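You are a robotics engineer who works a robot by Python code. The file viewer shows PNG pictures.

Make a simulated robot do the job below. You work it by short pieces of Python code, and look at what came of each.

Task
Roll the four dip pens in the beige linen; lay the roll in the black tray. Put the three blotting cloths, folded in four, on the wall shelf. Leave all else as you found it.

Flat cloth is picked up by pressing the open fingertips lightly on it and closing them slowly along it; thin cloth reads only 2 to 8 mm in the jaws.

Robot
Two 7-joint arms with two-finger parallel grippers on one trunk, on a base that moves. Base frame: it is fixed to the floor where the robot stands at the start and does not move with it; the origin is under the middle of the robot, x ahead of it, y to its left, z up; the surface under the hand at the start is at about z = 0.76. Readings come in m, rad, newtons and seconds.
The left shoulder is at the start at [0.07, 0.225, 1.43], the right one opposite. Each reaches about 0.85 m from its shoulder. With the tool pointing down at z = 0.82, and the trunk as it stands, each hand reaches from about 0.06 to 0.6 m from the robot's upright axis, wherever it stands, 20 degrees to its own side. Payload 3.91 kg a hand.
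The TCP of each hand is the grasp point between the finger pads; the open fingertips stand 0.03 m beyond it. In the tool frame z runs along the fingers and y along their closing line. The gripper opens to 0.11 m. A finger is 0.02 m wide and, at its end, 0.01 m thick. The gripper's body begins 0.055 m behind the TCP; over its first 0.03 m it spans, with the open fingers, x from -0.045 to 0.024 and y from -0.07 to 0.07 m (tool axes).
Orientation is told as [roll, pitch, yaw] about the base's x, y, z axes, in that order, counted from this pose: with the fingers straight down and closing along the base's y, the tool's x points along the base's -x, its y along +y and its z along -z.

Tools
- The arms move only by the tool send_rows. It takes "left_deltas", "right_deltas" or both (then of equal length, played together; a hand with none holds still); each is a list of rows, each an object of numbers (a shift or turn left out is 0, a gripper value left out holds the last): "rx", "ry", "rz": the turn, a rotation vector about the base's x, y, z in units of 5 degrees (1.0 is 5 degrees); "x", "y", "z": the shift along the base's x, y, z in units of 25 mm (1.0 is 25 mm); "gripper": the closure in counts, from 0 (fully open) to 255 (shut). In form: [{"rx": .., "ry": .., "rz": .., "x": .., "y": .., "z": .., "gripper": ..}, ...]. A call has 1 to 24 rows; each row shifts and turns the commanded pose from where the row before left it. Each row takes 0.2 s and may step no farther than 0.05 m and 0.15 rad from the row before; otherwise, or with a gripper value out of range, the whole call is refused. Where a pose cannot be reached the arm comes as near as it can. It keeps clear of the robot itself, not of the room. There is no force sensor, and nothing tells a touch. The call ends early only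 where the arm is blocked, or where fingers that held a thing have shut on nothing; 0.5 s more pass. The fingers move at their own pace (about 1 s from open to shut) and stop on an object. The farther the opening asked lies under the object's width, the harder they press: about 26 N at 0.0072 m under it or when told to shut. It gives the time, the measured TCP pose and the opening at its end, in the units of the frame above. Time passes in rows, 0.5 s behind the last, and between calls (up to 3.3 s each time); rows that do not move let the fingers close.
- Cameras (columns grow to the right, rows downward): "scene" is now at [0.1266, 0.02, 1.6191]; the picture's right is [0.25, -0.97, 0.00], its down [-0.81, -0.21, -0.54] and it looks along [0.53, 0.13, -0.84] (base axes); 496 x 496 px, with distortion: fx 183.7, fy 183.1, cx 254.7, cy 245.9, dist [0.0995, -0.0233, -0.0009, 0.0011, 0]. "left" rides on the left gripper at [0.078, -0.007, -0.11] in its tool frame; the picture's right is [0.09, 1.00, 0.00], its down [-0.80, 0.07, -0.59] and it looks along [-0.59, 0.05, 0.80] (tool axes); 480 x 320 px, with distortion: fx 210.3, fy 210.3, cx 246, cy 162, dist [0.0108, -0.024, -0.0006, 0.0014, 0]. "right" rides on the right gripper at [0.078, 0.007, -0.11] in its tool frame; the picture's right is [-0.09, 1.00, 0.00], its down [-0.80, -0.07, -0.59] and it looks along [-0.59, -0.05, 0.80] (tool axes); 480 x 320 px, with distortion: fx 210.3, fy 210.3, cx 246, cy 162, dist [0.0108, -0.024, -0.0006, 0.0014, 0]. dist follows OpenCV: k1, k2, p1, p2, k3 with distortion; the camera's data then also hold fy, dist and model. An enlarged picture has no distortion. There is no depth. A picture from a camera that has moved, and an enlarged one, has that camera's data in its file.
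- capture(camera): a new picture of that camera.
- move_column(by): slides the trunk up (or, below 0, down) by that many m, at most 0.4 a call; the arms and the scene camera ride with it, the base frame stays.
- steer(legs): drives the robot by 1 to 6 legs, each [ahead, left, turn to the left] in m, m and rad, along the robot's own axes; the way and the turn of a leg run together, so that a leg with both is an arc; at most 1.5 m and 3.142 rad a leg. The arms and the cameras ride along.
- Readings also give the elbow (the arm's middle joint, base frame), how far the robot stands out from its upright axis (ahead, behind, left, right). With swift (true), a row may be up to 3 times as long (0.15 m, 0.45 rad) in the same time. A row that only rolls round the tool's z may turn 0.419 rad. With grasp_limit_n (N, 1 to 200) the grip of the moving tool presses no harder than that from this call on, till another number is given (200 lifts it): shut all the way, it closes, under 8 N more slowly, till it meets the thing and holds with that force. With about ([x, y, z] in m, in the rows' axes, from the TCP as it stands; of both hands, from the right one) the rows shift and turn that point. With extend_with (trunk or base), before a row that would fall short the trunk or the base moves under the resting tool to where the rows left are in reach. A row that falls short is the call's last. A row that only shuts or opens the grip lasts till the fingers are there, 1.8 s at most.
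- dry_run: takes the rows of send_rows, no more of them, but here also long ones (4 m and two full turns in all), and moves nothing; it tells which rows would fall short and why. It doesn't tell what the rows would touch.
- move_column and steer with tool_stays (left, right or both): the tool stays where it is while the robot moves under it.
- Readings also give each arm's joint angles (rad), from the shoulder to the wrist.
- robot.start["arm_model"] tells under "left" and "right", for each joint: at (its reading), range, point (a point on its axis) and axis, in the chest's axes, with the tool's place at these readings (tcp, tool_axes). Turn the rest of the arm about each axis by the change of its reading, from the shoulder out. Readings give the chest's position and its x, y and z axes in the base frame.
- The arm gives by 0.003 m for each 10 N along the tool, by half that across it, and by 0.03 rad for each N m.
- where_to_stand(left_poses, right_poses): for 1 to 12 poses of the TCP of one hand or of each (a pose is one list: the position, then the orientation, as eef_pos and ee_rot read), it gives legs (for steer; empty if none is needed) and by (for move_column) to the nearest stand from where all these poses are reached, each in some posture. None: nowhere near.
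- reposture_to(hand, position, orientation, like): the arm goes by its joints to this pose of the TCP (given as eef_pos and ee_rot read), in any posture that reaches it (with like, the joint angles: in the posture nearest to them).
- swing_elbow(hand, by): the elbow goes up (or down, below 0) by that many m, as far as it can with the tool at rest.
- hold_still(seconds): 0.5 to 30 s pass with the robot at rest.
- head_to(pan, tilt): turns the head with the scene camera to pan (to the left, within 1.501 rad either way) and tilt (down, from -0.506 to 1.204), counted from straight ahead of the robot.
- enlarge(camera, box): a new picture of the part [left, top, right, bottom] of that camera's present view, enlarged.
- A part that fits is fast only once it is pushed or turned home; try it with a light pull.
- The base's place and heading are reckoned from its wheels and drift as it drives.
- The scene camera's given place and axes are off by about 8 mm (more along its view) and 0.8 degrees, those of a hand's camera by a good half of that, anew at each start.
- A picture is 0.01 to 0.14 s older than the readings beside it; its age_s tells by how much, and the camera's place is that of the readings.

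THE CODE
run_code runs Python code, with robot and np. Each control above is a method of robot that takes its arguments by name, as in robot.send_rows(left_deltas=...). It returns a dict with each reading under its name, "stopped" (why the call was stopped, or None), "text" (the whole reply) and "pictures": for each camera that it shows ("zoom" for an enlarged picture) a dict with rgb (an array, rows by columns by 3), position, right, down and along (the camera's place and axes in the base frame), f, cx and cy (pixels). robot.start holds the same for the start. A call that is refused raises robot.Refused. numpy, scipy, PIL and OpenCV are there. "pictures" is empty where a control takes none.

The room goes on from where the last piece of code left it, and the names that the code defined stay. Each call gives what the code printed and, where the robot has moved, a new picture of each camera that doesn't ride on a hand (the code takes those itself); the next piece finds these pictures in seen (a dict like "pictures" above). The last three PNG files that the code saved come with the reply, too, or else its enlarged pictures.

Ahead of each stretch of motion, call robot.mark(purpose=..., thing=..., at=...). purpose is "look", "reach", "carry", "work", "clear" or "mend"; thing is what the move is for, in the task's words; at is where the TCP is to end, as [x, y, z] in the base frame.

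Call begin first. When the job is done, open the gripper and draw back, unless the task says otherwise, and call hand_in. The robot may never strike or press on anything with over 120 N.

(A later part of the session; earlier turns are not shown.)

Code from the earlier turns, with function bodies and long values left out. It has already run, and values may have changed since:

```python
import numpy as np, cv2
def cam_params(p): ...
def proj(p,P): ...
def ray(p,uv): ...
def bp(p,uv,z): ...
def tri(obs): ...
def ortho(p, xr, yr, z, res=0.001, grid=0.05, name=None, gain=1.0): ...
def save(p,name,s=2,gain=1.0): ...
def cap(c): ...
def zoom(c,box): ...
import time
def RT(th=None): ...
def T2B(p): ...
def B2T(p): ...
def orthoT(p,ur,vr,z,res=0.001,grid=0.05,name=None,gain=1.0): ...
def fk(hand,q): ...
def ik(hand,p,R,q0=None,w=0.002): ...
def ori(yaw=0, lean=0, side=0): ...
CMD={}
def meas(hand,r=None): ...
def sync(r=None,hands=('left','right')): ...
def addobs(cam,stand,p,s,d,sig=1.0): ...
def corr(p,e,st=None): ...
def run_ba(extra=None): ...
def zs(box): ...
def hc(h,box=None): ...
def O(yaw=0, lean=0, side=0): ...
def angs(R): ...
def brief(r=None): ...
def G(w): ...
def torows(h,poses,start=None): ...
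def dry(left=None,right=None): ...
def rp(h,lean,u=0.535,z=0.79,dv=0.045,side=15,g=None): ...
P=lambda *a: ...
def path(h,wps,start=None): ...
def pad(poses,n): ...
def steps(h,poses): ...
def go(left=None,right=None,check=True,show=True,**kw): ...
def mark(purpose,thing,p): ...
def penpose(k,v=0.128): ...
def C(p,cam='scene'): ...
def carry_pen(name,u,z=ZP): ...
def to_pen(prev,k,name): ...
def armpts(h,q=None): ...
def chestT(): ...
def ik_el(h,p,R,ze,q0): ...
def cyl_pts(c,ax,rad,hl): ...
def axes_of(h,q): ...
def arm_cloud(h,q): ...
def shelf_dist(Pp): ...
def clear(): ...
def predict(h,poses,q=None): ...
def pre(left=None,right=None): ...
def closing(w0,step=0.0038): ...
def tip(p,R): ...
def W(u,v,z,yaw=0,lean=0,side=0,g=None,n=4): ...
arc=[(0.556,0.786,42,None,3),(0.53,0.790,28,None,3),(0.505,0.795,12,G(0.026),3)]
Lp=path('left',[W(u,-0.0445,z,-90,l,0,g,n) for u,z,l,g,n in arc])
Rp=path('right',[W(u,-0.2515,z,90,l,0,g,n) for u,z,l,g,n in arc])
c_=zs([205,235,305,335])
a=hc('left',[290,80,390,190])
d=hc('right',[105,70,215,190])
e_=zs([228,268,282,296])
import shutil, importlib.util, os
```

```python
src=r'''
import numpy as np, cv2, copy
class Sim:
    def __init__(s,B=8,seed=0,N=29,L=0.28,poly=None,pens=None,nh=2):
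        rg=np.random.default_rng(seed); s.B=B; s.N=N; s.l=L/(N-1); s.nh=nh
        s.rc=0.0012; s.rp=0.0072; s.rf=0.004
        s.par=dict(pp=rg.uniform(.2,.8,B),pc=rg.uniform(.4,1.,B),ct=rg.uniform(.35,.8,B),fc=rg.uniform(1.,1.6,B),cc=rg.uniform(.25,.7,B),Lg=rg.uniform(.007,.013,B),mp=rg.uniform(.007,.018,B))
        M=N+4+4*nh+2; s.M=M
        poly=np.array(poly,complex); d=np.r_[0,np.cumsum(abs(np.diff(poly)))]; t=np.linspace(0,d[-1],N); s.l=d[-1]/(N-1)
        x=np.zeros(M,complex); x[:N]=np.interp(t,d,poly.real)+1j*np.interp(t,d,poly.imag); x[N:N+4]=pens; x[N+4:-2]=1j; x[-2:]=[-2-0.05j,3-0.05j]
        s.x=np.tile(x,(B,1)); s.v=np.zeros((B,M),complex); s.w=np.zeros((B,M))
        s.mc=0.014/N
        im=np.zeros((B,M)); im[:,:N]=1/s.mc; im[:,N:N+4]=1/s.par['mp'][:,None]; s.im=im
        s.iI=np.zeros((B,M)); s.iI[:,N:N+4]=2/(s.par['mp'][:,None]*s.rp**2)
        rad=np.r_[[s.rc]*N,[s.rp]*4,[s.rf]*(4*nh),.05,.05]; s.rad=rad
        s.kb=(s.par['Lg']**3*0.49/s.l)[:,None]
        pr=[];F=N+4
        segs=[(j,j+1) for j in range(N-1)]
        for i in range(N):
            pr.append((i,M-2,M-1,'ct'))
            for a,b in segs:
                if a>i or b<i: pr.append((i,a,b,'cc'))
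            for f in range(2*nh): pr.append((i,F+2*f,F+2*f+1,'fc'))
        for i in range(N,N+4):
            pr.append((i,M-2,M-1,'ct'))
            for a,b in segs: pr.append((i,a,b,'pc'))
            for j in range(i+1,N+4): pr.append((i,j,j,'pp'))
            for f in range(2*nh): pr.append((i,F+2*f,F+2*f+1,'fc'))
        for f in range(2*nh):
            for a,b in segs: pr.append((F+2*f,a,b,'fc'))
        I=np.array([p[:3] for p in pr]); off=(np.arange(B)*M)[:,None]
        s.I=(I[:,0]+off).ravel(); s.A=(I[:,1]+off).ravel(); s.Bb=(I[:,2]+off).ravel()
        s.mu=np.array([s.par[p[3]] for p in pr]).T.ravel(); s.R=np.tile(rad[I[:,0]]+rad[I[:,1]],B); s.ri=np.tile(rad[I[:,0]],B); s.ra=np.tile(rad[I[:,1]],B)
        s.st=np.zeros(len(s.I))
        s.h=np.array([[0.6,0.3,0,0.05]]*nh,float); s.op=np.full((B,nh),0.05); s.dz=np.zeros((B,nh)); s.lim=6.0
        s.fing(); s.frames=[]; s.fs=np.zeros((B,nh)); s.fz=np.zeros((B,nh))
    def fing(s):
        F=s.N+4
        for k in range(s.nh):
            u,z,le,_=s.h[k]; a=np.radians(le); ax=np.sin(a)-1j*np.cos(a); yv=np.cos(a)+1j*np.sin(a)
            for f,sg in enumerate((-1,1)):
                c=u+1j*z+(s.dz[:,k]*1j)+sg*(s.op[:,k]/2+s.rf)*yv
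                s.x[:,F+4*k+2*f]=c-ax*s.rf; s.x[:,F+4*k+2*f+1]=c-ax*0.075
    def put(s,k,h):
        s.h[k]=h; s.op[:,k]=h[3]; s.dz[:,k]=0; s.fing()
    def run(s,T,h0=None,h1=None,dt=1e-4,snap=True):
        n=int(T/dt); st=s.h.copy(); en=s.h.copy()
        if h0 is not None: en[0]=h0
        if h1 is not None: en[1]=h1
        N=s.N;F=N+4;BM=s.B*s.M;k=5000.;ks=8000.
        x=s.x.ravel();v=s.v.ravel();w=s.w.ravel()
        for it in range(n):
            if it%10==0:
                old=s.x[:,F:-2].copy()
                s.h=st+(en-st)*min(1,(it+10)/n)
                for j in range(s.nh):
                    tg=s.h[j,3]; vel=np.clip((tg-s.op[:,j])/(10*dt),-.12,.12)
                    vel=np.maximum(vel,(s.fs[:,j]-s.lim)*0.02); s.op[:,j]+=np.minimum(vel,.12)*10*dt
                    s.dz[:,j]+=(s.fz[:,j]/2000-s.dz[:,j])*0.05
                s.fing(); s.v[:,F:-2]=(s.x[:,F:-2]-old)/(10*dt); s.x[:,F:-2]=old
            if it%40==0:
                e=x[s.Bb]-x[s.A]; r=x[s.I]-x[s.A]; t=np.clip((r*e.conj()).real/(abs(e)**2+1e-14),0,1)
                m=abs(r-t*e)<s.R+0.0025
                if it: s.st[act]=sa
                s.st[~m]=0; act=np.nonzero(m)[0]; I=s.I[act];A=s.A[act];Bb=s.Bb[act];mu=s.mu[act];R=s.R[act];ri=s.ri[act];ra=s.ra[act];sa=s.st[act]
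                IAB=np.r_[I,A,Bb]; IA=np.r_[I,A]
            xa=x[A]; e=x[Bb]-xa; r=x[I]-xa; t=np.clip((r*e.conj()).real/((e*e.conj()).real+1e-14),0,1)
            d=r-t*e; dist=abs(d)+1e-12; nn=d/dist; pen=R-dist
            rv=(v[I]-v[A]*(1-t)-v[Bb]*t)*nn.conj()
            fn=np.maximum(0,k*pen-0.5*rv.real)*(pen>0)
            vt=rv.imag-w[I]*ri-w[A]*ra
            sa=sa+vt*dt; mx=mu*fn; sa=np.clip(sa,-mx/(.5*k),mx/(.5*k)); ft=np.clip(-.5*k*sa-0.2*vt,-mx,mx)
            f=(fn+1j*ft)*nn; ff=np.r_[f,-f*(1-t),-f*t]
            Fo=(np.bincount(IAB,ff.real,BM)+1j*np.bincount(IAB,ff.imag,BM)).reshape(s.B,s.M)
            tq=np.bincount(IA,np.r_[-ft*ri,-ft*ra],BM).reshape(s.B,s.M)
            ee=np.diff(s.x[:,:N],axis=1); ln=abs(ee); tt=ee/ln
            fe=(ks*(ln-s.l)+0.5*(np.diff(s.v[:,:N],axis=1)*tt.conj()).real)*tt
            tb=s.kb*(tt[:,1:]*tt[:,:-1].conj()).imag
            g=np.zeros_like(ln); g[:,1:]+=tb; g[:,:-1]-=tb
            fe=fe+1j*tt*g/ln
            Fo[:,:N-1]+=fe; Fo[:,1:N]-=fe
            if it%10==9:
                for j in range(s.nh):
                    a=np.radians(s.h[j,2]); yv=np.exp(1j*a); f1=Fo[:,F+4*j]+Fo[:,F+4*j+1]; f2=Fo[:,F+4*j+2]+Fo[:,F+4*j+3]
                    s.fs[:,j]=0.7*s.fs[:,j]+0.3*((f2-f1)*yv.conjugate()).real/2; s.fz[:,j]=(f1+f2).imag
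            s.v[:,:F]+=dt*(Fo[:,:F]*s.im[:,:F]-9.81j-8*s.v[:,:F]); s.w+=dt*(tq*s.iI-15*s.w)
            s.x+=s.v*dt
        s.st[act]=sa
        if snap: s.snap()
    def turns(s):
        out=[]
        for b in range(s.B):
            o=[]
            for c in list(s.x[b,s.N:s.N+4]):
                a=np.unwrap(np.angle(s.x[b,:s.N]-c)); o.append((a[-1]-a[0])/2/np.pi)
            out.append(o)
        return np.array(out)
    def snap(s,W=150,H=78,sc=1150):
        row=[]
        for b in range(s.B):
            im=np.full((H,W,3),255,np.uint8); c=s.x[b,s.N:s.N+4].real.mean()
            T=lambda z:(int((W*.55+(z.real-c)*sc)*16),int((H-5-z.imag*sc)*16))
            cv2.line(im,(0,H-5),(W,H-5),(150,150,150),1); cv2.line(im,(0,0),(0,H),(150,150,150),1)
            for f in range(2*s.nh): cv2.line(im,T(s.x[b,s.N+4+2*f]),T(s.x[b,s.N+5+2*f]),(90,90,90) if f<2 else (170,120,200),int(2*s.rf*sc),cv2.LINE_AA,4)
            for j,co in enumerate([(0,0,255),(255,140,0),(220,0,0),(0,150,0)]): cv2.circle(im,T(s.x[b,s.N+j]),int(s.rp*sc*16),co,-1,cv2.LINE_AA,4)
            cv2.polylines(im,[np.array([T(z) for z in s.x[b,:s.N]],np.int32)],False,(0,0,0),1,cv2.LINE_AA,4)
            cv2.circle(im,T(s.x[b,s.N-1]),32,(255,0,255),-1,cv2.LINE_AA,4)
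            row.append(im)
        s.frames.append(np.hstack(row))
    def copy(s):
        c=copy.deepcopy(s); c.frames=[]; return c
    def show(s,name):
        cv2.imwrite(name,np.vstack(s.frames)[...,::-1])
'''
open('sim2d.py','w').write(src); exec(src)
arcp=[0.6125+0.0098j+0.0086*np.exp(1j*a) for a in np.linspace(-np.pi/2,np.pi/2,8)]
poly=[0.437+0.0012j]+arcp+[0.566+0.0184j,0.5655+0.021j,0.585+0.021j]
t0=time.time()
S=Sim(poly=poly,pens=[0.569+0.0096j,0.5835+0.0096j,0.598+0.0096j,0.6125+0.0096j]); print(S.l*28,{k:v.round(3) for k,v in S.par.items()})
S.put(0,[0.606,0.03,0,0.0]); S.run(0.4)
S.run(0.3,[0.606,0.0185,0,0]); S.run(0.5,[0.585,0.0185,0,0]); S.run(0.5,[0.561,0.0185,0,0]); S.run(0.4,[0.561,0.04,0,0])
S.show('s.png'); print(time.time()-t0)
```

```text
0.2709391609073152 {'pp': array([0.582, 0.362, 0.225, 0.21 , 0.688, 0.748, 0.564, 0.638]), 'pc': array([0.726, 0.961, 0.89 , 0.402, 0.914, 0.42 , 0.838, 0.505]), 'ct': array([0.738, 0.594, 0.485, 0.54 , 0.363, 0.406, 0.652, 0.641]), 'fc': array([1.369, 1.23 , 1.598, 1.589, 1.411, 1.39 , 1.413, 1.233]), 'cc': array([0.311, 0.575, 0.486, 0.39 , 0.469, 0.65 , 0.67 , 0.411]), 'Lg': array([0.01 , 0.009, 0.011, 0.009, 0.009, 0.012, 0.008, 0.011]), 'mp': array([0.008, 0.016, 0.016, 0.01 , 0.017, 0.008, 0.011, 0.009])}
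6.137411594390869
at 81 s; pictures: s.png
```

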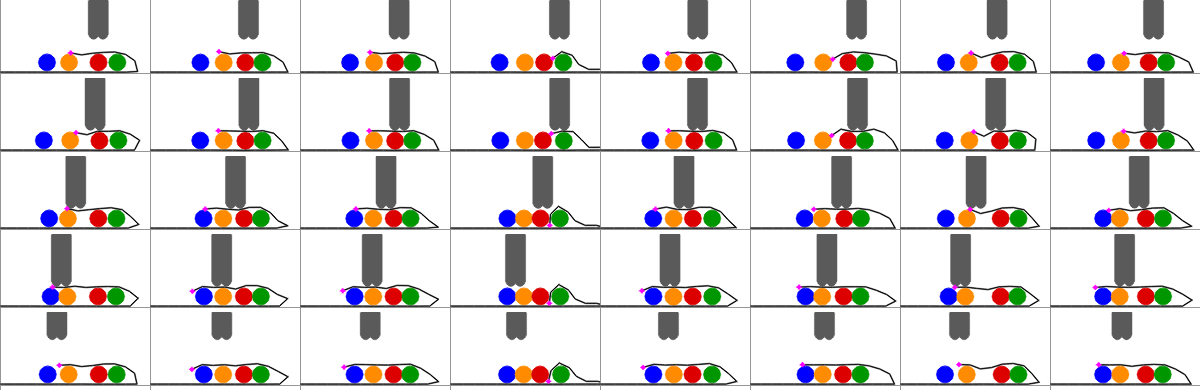

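```python
src=src.replace("x=np.zeros(M,complex); x[:N]=np.interp(t,d,poly.real)+1j*np.interp(t,d,poly.imag);","x=np.zeros(M,complex); x[:N]=poly; s.l=abs(poly[1]-poly[0]);")
src=src.replace("s.w+=dt*(tq*s.iI-15*s.w)","s.w+=dt*(tq*s.iI-15*s.w-np.clip(s.w*300,-1,1)*s.rr)")
src=src.replace("s.mc=0.014/N","s.mc=0.014/N; s.rr=(rg.uniform(.02,.08,B)*9.81*2/s.rp)[:,None]")
exec(src)
def chain(pl,N=29,l=0.01):
    pl=np.array(pl,complex); d=np.r_[0,np.cumsum(abs(np.diff(pl)))]; t=np.arange(0,d[-1],2e-5); z=np.interp(t,d,pl.real)+1j*np.interp(t,d,pl.imag)
    out=[z[0]];i=0
    while len(out)<N:
        while abs(z[i]-out[-1])<l: i+=1
        out.append(z[i])
    return out
def init(hem=True,B=8,seed=0):
    arcp=[0.6125+0.0105j+0.0095*np.exp(1j*a) for a in np.linspace(np.pi/2,-np.pi/2,12)]
    if hem:
        c=chain([0.566+0.0185j,0.605+0.0195j]+arcp+[0.3+0.0012j],N=27)[::-1]; e=c[-1]
        c+=[e+0.01*np.exp(0.27j),e+0.01*np.exp(0.27j)+0.01]
    else: c=chain([0.546+0.0185j,0.605+0.0195j]+arcp+[0.3+0.0012j],N=29)[::-1]
    S=Sim(B=B,seed=seed,poly=c,pens=[0.569+0.0096j,0.5835+0.0096j,0.598+0.0096j,0.6125+0.0096j]); S.run(0.3); return S
S0_=init(); S=S0_.copy(); S.snap()
S.put(0,[0.606,0.024,0,0.0]); S.run(0.2,[0.606,0.0185,0,0]); S.run(0.5,[0.585,0.0185,0,0]); S.run(0.5,[0.561,0.0185,0,0]); S.run(0.4,[0.561,0.04,0,0])
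S.show('s.png'); S1_=S; print(S.x[:,S.N:S.N+4].real)
```

```text
[[0.5478 0.5623 0.5767 0.5911]
 [0.5471 0.5615 0.5768 0.5912]
 [0.5465 0.5614 0.5758 0.591 ]
 [0.5479 0.5623 0.5767 0.5911]
 [0.5472 0.5619 0.577  0.5914]
 [0.5456 0.5624 0.577  0.5914]
 [0.5478 0.5623 0.5767 0.5924]
 [0.5474 0.5619 0.5764 0.5908]]
at 81 s; pictures: s.png
```

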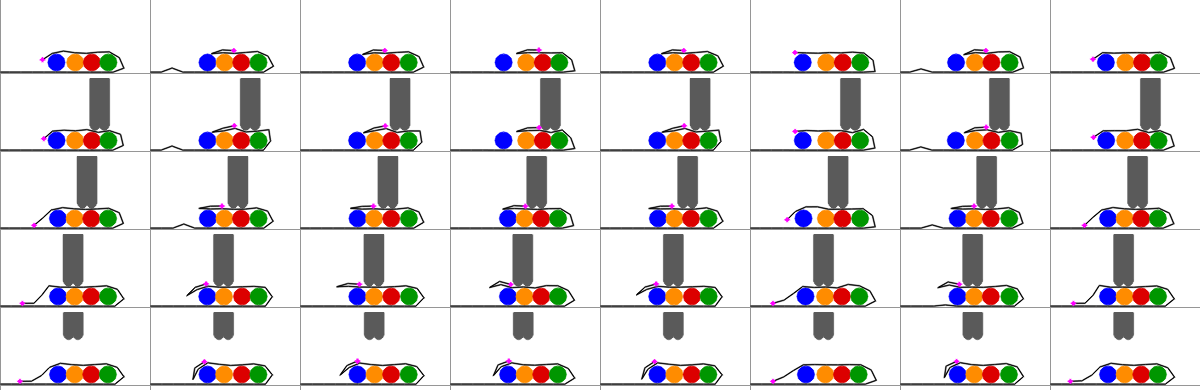

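```python
def hf(u,z,le,op):  # from the front finger's inner tip corner
    a=np.radians(le); return [u+op/2*np.cos(a),z+op/2*np.sin(a),le,op]
def hr(u,z,le,op):
    a=np.radians(le); return [u-op/2*np.cos(a),z-op/2*np.sin(a),le,op]
t0=time.time()
S=S1_.copy(); S.put(0,hr(0.606,0.03,0,0.085)); S.run(0.3,hr(0.606,0.004,0,0.085))
S.run(0.4,hr(0.603,0.004,0,0.06)); S.run(0.3,hr(0.603,0.004,0,0.047)); S.run(0.4,hr(0.603,0.004,0,0.035)); S2_=S.copy()
for le in (20,40,60): S.run(0.3,hf(0.568,0.004+0.004*np.sin(np.radians(le)),le,0.035))
S3_=S.copy()
S.run(0.4,hr(0.565,0.036,45,0.05)); S.run(0.4,hr(0.545,0.03,20,0.07)); S.run(0.4,hr(0.545,0.07,10,0.07))
S.show('s.png'); print(time.time()-t0); print(S.turns().round(2))
```

```text
11.35170865058899
[[1.01 1.02 1.   1.  ]
 [1.05 1.02 1.01 1.01]
 [1.03 1.01 1.02 1.01]
 [1.02 1.01 1.04 1.01]
 [1.01 1.01 1.02 1.03]
 [1.02 1.01 1.   1.01]
 [1.   1.   1.02 1.01]
 [1.01 1.01 1.02 1.  ]]
at 81 s; pictures: s.png
```

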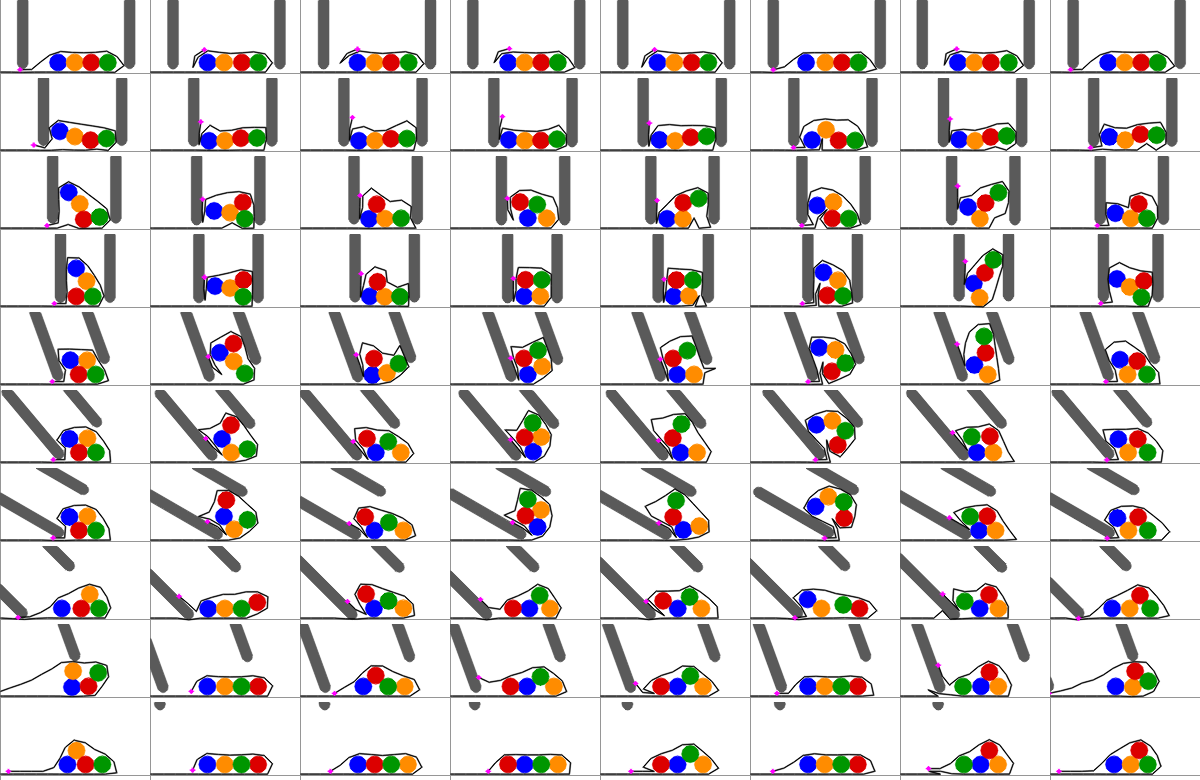

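```python
def init(hem=True,B=8,seed=0,N=29,Lg=None,nopens=False):
    l=0.28/(N-1)
    arcp=[0.6135+0.0108j+0.0096*np.exp(1j*a) for a in np.linspace(np.pi/2,-np.pi/2,12)]
    nh=max(1,int(round(0.021/l)))
    if hem:
        c=chain([0.566+0.0185j,0.605+0.0205j]+arcp+[0.3+0.0012j],N=N-nh,l=l)[::-1]; e=c[-1]+l*np.exp(1j*0.0027/l)
        c+=[e+l*i for i in range(nh)]
    else: c=chain([0.546+0.0185j,0.605+0.0205j]+arcp+[0.3+0.0012j],N=N,l=l)[::-1]
    pens=np.array([0.567+0.0096j,0.5815+0.0096j,0.596+0.0096j,0.6105+0.0096j])
    S=Sim(B=B,seed=seed,N=N,poly=c,pens=pens)
    if Lg is not None: S.kb=(np.linspace(*Lg,B)**3*0.49/S.l)[:,None]
    S.run(0.3); return S
fr=[]
for N in (29,19):
    A0=init(N=N,Lg=(0.007,0.0095)); S=A0.copy(); S.snap()
    S.put(0,hr(0.600,0.028,0,0.012)); S.run(0.2,hr(0.600,0.0195,-3,0.012)); S.run(0.3,hr(0.600,0.019,-2,0.027)); S.run(0.3,hr(0.600,0.019,4,0.045)); S.run(0.3,hr(0.600,0.019,8,0.065)); S.run(0.3,hr(0.600,0.04,8,0.065))
    fr+=S.frames
S.frames=fr; S.show('s.png')
```

```text
at 81 s; pictures: s.png
```

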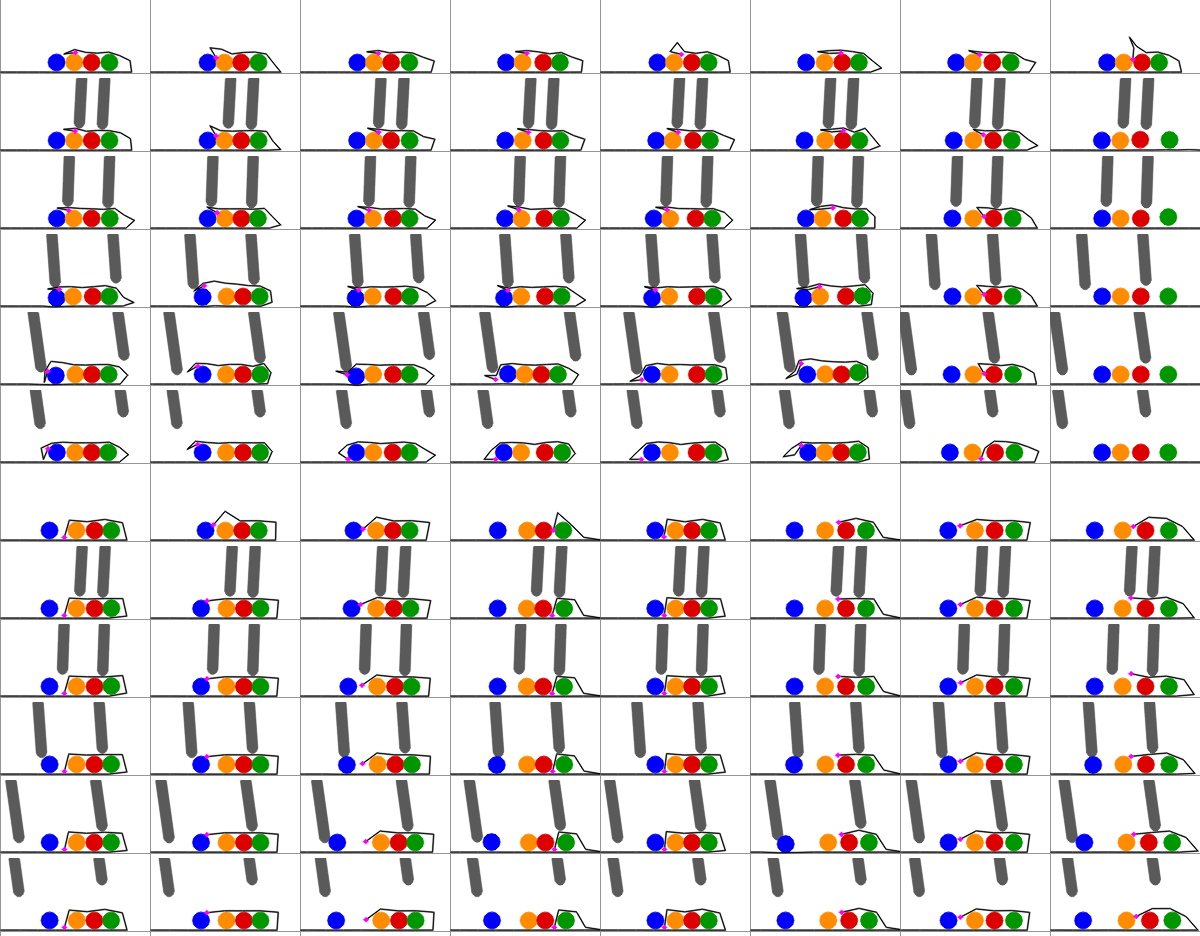

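```python
for z in (0.764,0.768):
    print('L',bp(a,np.array([(333,110),(467,104),(303,272),(434,268),(642,122)])/2,z).round(4).tolist())
    print('R',bp(d,np.array([(604,116),(502,124),(628,250),(536,268),(251,107)])/2,z).round(4).tolist())
print(tri([(a,(434/2,268/2)),(e_,(104/2,464/2))]))
print(tri([(a,(271/2,521/2)),(e_,(297/2,565/2))]),tri([(a,(369/2,527/2)),(e_,(306/2,455/2))]))
print(tri([(d,(585/2,544/2)),(e_,(727/2,505/2))]))
```

```text
L [[0.5693, -0.0288, 0.764], [0.5924, -0.0278, 0.764], [0.5723, -0.0568, 0.764], [0.5972, -0.0568, 0.764], [0.6263, -0.0307, 0.764]]
R [[0.5621, -0.2718, 0.764], [0.5806, -0.2709, 0.764], [0.5643, -0.2489, 0.764], [0.5831, -0.2454, 0.764], [0.6273, -0.2747, 0.764]]
L [[0.5668, -0.0273, 0.768], [0.5893, -0.0263, 0.768], [0.5697, -0.0546, 0.768], [0.594, -0.0546, 0.768], [0.6225, -0.0291, 0.768]]
R [[0.5598, -0.2731, 0.768], [0.5779, -0.2722, 0.768], [0.5619, -0.2508, 0.768], [0.5802, -0.2473, 0.768], [0.6234, -0.2759, 0.768]]
(array([ 0.5937, -0.0557,  0.7666]), [0.0012841928460663229, 0.0012841928460662116])
(array([ 0.5688, -0.1015,  0.7759]), [0.0037832865997352756, 0.0037832865997352613]) (array([ 0.5919, -0.1036,  0.7773]), [0.000915555069587177, 0.0009155550695870589])
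(array([ 0.5766, -0.2004,  0.7855]), [0.0001097129752212531, 0.00010971297522137716])
at 81 s; pictures: none, as the robot has not moved
```

```python
def Wr(ur,v,z,yaw,op,dh=0.001):
    le=-np.degrees(np.arctan2(dh,op+0.008)); R=O(yaw,le); return tip((ur-op/2,v,z+dh/2),R),R
pl,Rl=Wr(0.606,-0.039,0.7625,-90,0.013); pr_,Rr_=Wr(0.597,-0.258,0.7615,90,0.013)
mark('mend','beige linen',pl)
Lp=path('left',[(pl+[-0.006,0,0.026],Rl,G(0.013),6),(pl,Rl,None,5)])
Rp=path('right',[(pr_+[-0.006,0,0.026],Rr_,G(0.013),6),(pr_,Rr_,None,5)])
go(Lp,Rp)
a=hc('left',[140,30,360,190]);save(a,'a.png',2,1.2)
d=hc('right',[130,30,350,190]);save(d,'d.png',2,1.0)
c_=zs([205,235,305,335]);save(c_,'c.png',2,1.2)
```

```text
left p [ 0.6009 -0.0398  0.7929] ori [-90.2  -2.9   0. ] open 0.0127 err [-0.1 -0.8 -0.1] q [ 0.11 -0.02 -0.29  1.35 -0.41 -1.5  -0.87]
right p [ 0.5917 -0.2577  0.7928] ori [90.  -2.7 -0. ] open 0.0127 err [-0.3  0.3  0.8] q [ 0.13  0.07 -0.18  1.34 -0.96 -1.45 -0.45]
t 83.0 stopped None chest [ 0.1642 -0.1255  1.3403]
at 83 s; pictures: scene, a.png, d.png, c.png
```

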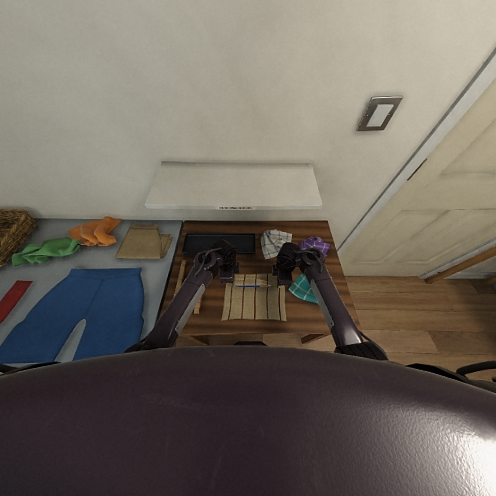

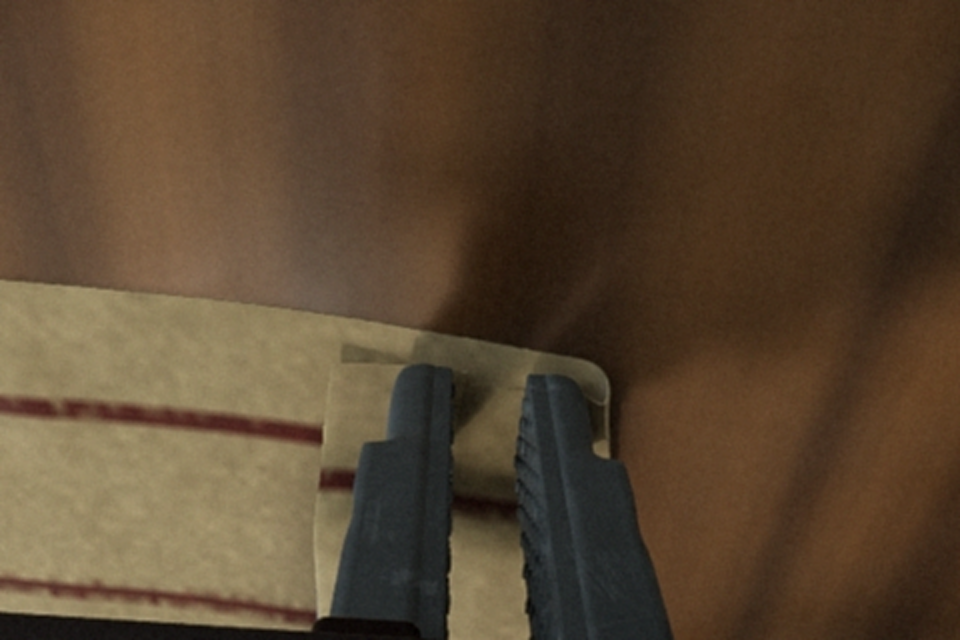

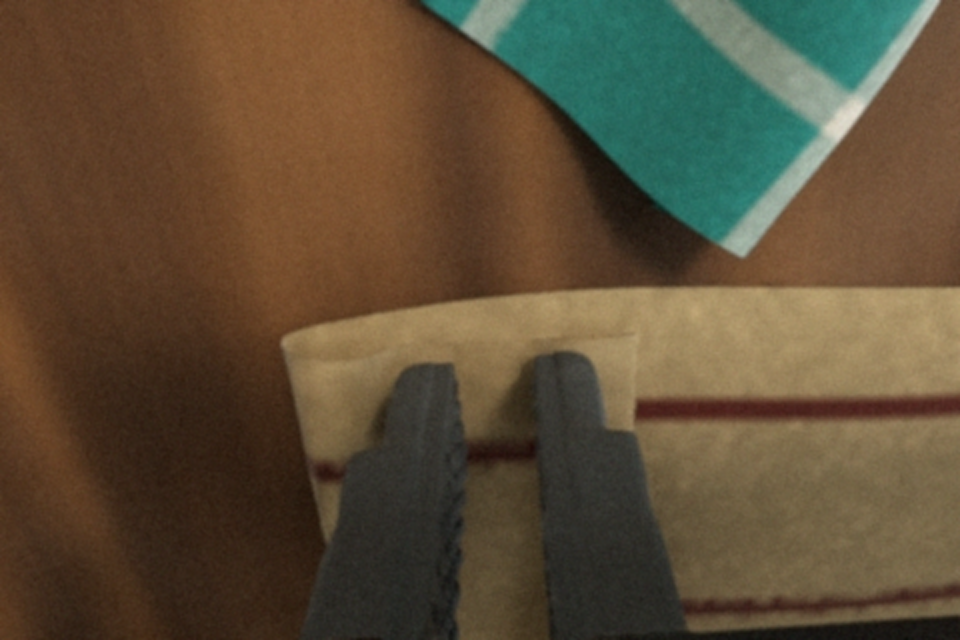

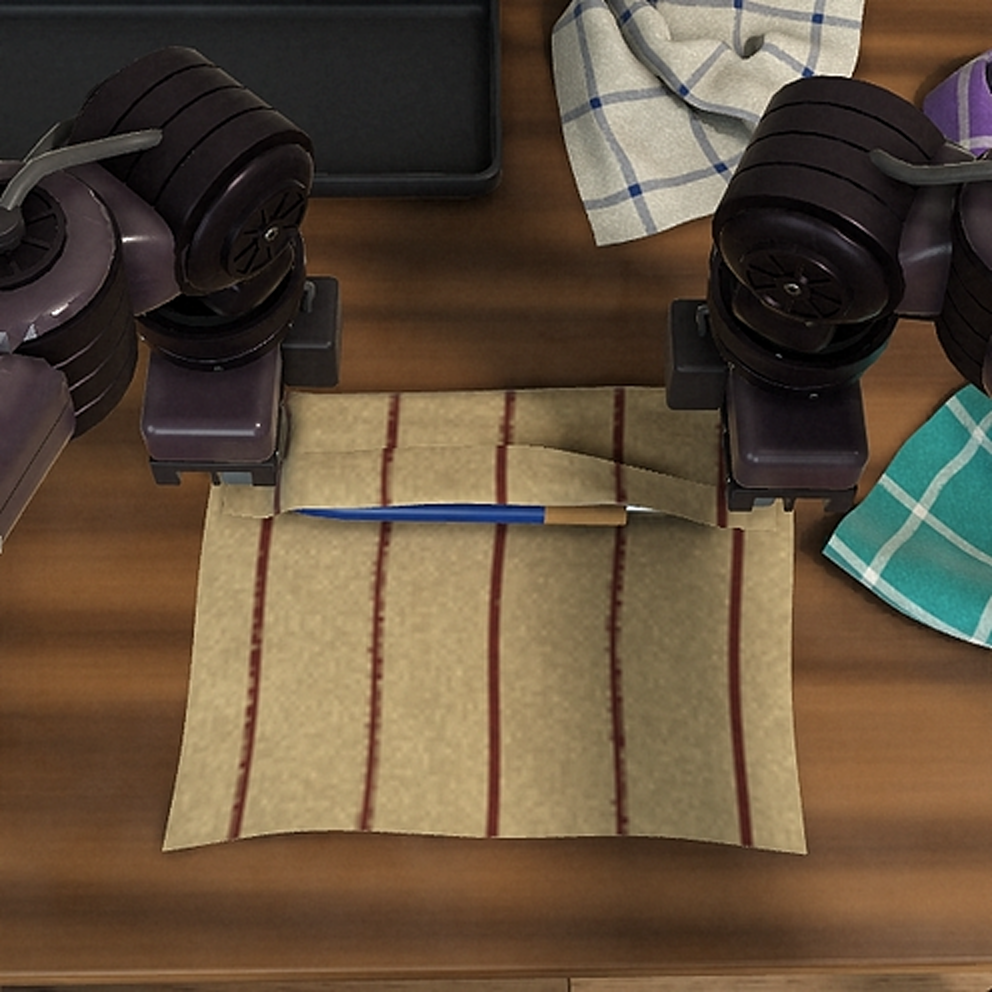

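```python
def spread(ur,v,z,yaw,op0,op1,n):
    ops=np.linspace(op0,op1,n+1); out=[(*Wr(ur,v,z,yaw,op0),None)]*2
    for i in range(1,n+2): out.append((*Wr(ur,v,z,yaw,ops[i-1]),G(ops[i]) if i<=n else None))
    return out
Lp=spread(0.606,-0.040,0.7610,-90,0.013,0.061,10); Rp=spread(0.597,-0.258,0.7601,90,0.013,0.061,10)
mark('mend','beige linen',Lp[-1][0])
go(Lp,Rp)
a=hc('left',[140,30,360,190]);save(a,'a.png',2,1.2)
d=hc('right',[130,30,350,190]);save(d,'d.png',2,1.0)
c_=zs([205,235,305,335]);save(c_,'c.png',2,1.2)
```

```text
left p [ 0.5754 -0.0401  0.7922] ori [-90.3  -0.5  -0.3] open 0.0608 err [-0.6 -0.1  0.7] q [ 0.01  0.03 -0.34  1.47 -0.41 -1.46 -0.83]
right p [ 0.5667 -0.2574  0.7914] ori [90.  -0.8  0.1] open 0.0606 err [-0.3  0.6  0.8] q [ 0.04  0.12 -0.22  1.46 -0.95 -1.42 -0.41]
t 86.7 stopped None chest [ 0.1636 -0.1254  1.3402]
at 87 s; pictures: scene, a.png, d.png, c.png
```

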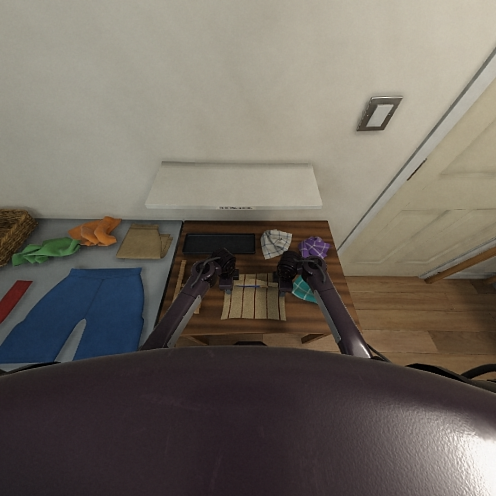

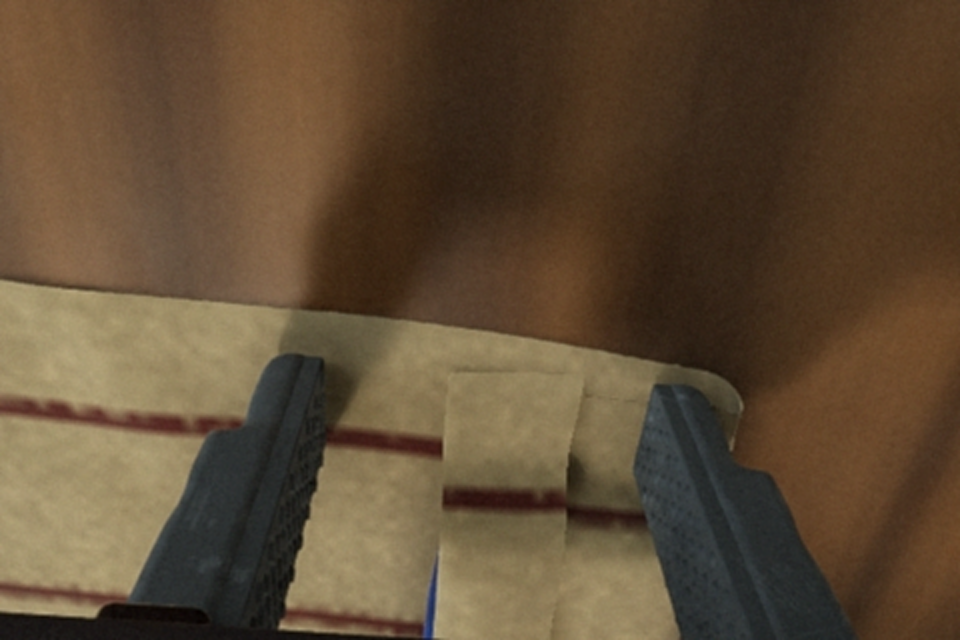

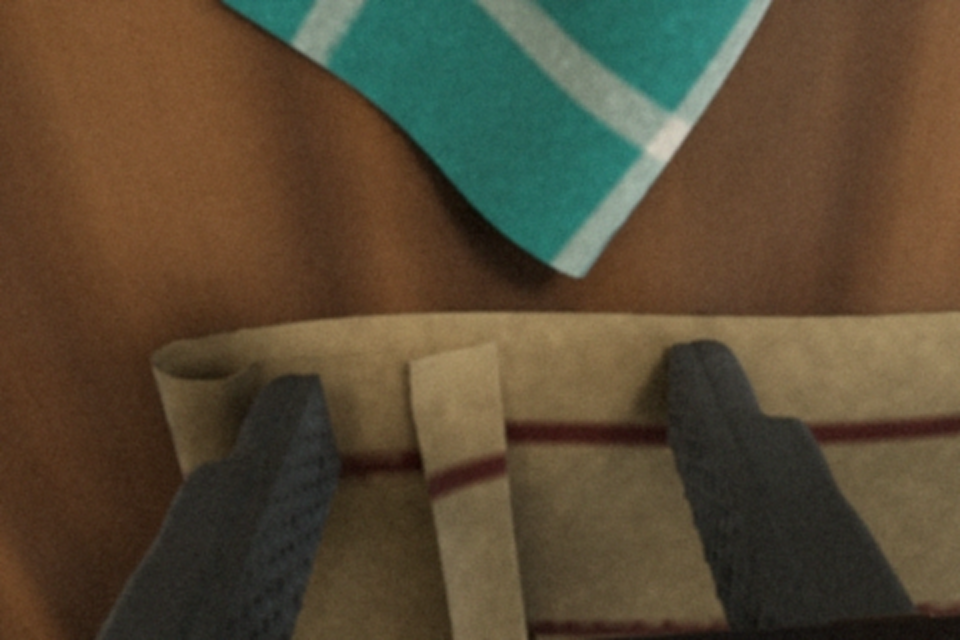

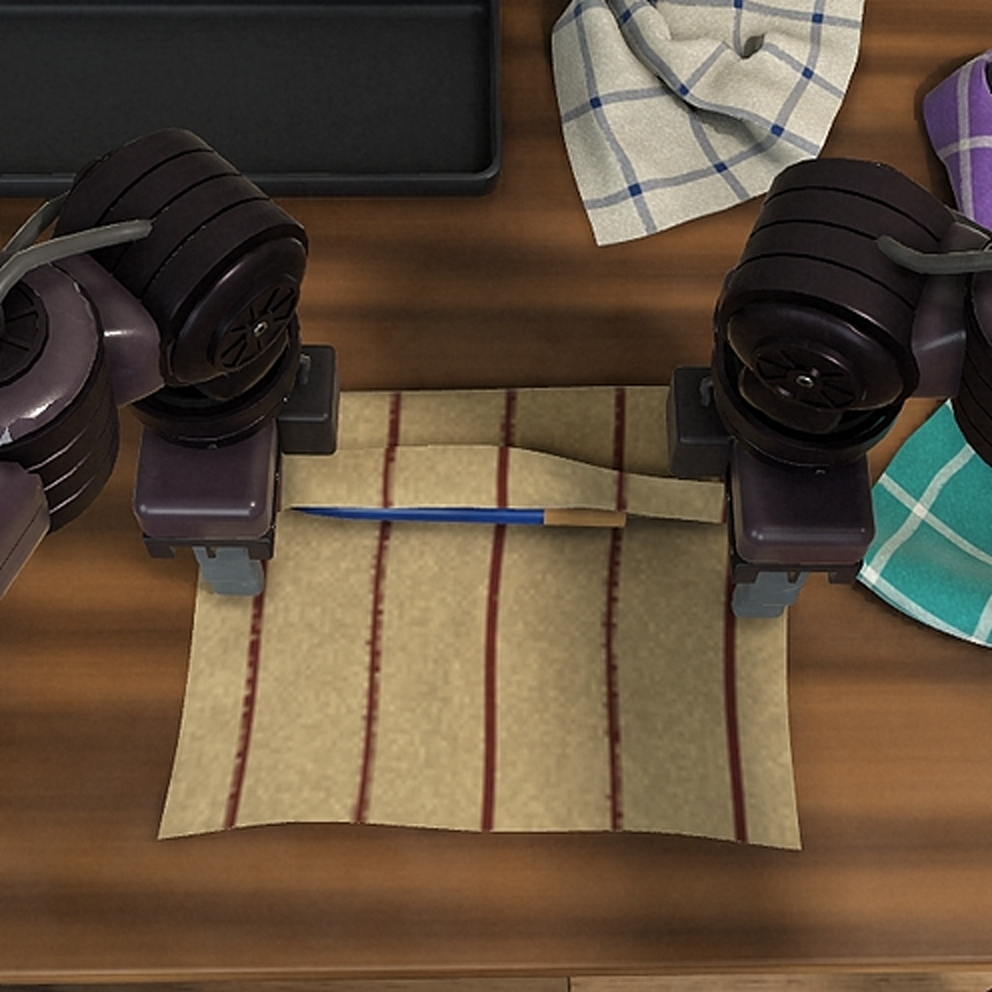

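```python
a2=hc('left',[225,95,305,150]);save(a2,'a.png',2,1.5)
d2=hc('right',[195,90,275,145]);save(d2,'d.png',2,1.5)
e_=zs([235,268,275,296]);save(e_,'c.png',2,1.3)
```

```text
at 87 s; pictures: a.png, d.png, c.png
```

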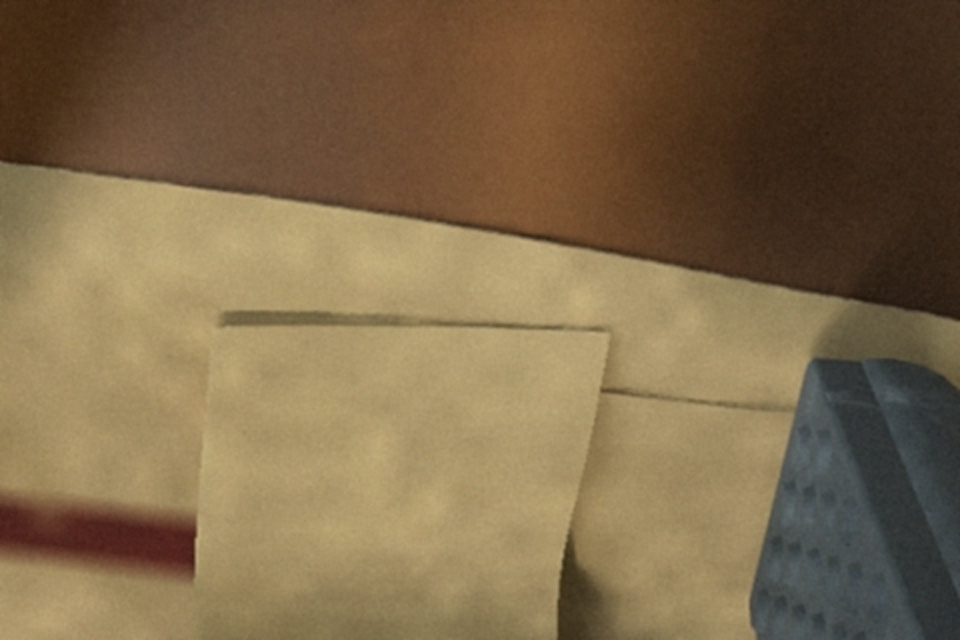

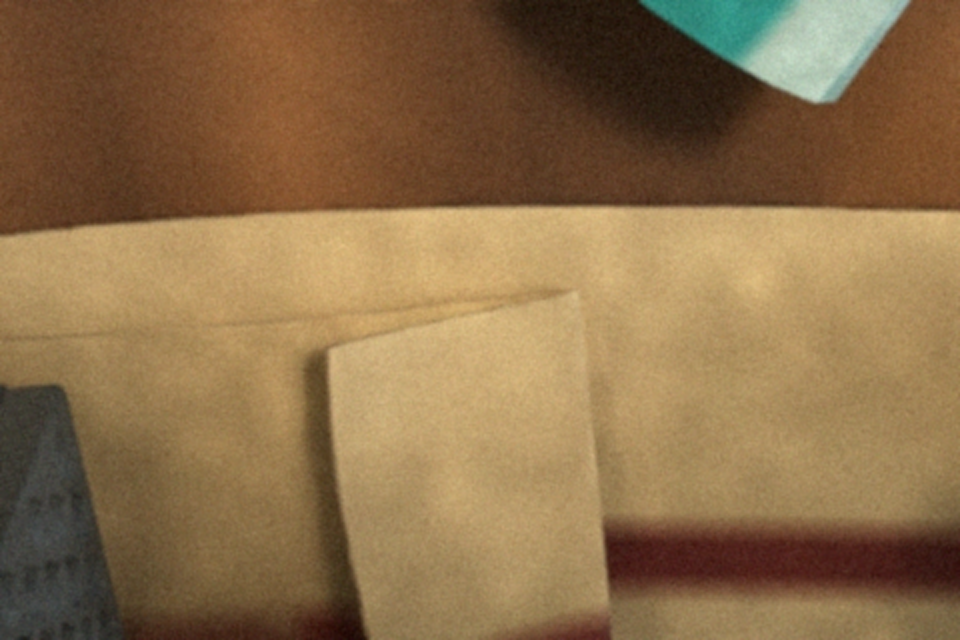

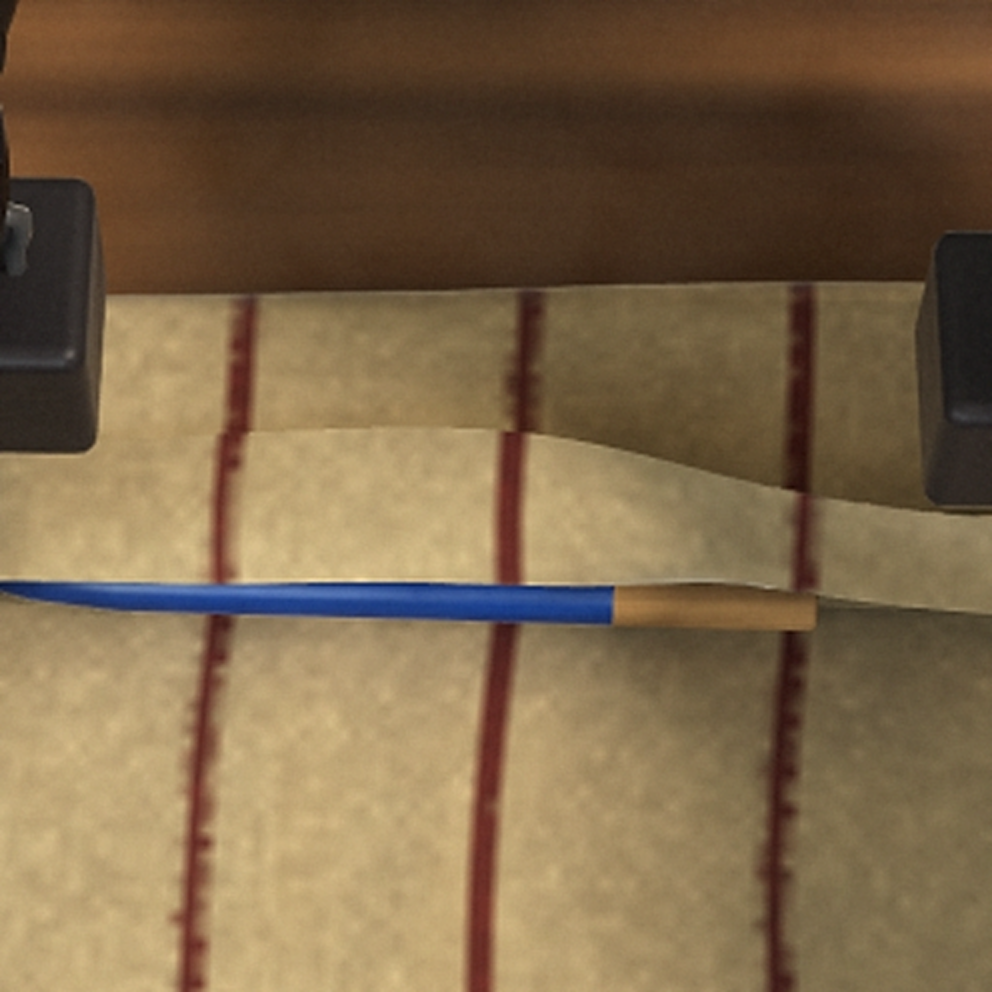

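```python
p0=CMD['right'][0]
mark('mend','beige linen',p0+[-0.048,0,0.003])
go(None,path('right',[(p0+[-0.008,0.001,0.004],None,None,3),(p0+[-0.03,0.002,0.004],None,None,4),(p0+[-0.05,0.002,0.003],None,None,4)]))
d=hc('right',[130,30,350,190]);save(d,'d.png',2,1.0)
c_=zs([215,255,295,325]);save(c_,'c.png',2,1.2)
```

```text
left p [ 0.5756 -0.0402  0.7922] ori [-90.3  -0.6  -0.3] open 0.0606 err [-0.4 -0.2  0.7] q [ 0.02  0.03 -0.34  1.46 -0.41 -1.47 -0.83]
right p [ 0.5168 -0.2563  0.7941] ori [90.  -0.8  0.1] open 0.0606 err [-0.1 -0.3  0.5] q [-0.11  0.14 -0.23  1.62 -0.97 -1.43 -0.36]
t 89.2 stopped None chest [ 0.1633 -0.1255  1.3402]
at 89 s; pictures: scene, d.png, c.png
```

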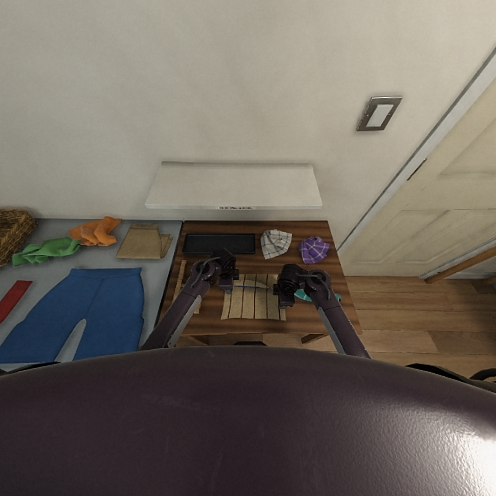

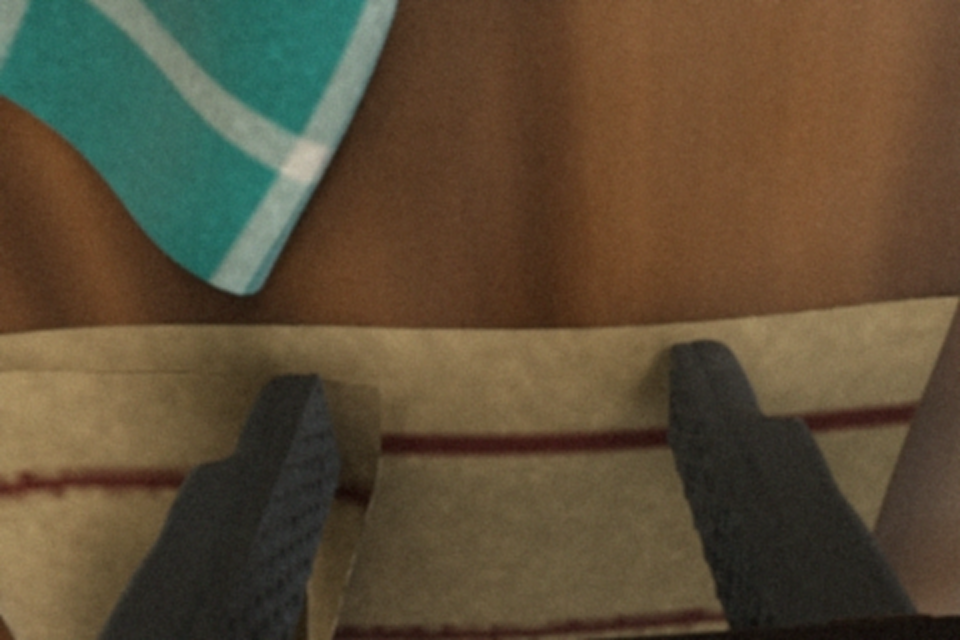

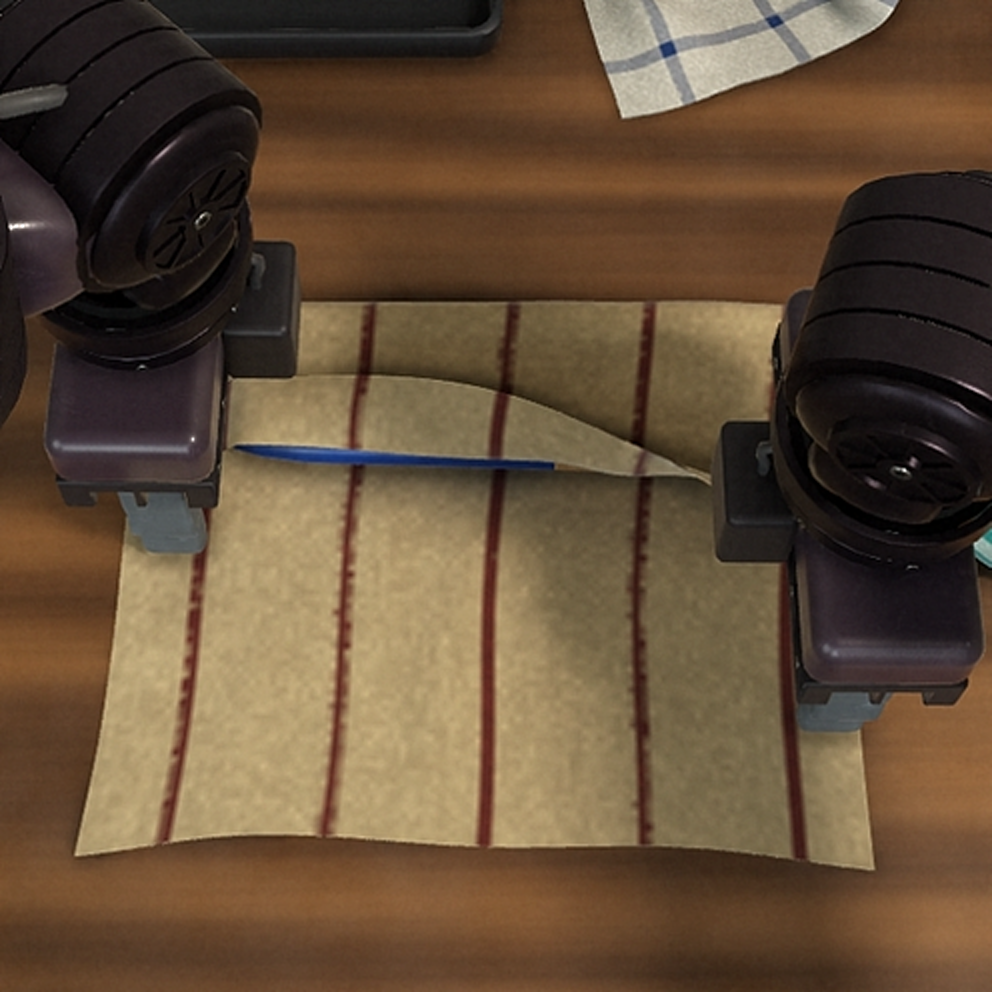

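```python
op=0.0606
def Wp(uf,v,z,side,n,g=None,op=op):
    R=O(90,0,side); return (tip((uf-op/2,v,z),R),R,g,n)
Rp=path('right',[Wp(0.554,-0.236,0.777,10,4),Wp(0.558,-0.20,0.783,20,4),Wp(0.558,-0.14,0.783,25,6)])
print(dry(None,Rp))
mark('mend','beige linen',Rp[-1][0])
go(None,Rp)
d=hc('right',[130,30,350,190]);save(d,'d.png',2,1.0)
c_=zs([215,255,295,325]);save(c_,'c.png',2,1.2)
a=hc('left',[140,30,360,190]);save(a,'a.png',2,1.2)
```

```text
every row is in reach
left p [ 0.5756 -0.0402  0.7922] ori [-90.3  -0.6  -0.3] open 0.0608 err [-0.4 -0.2  0.7] q [ 0.02  0.03 -0.34  1.46 -0.41 -1.46 -0.83]
right p [ 0.5274 -0.1523  0.8113] ori [90.   0.1 24.8] open 0.0606 err [-0.3  0.4  1.1] q [-0.11 -0.1  -0.06  1.53 -1.13 -1.21 -0.43]
t 92.4 stopped None chest [ 0.1634 -0.1252  1.3404]
at 92 s; pictures: scene, d.png, c.png, a.png
```

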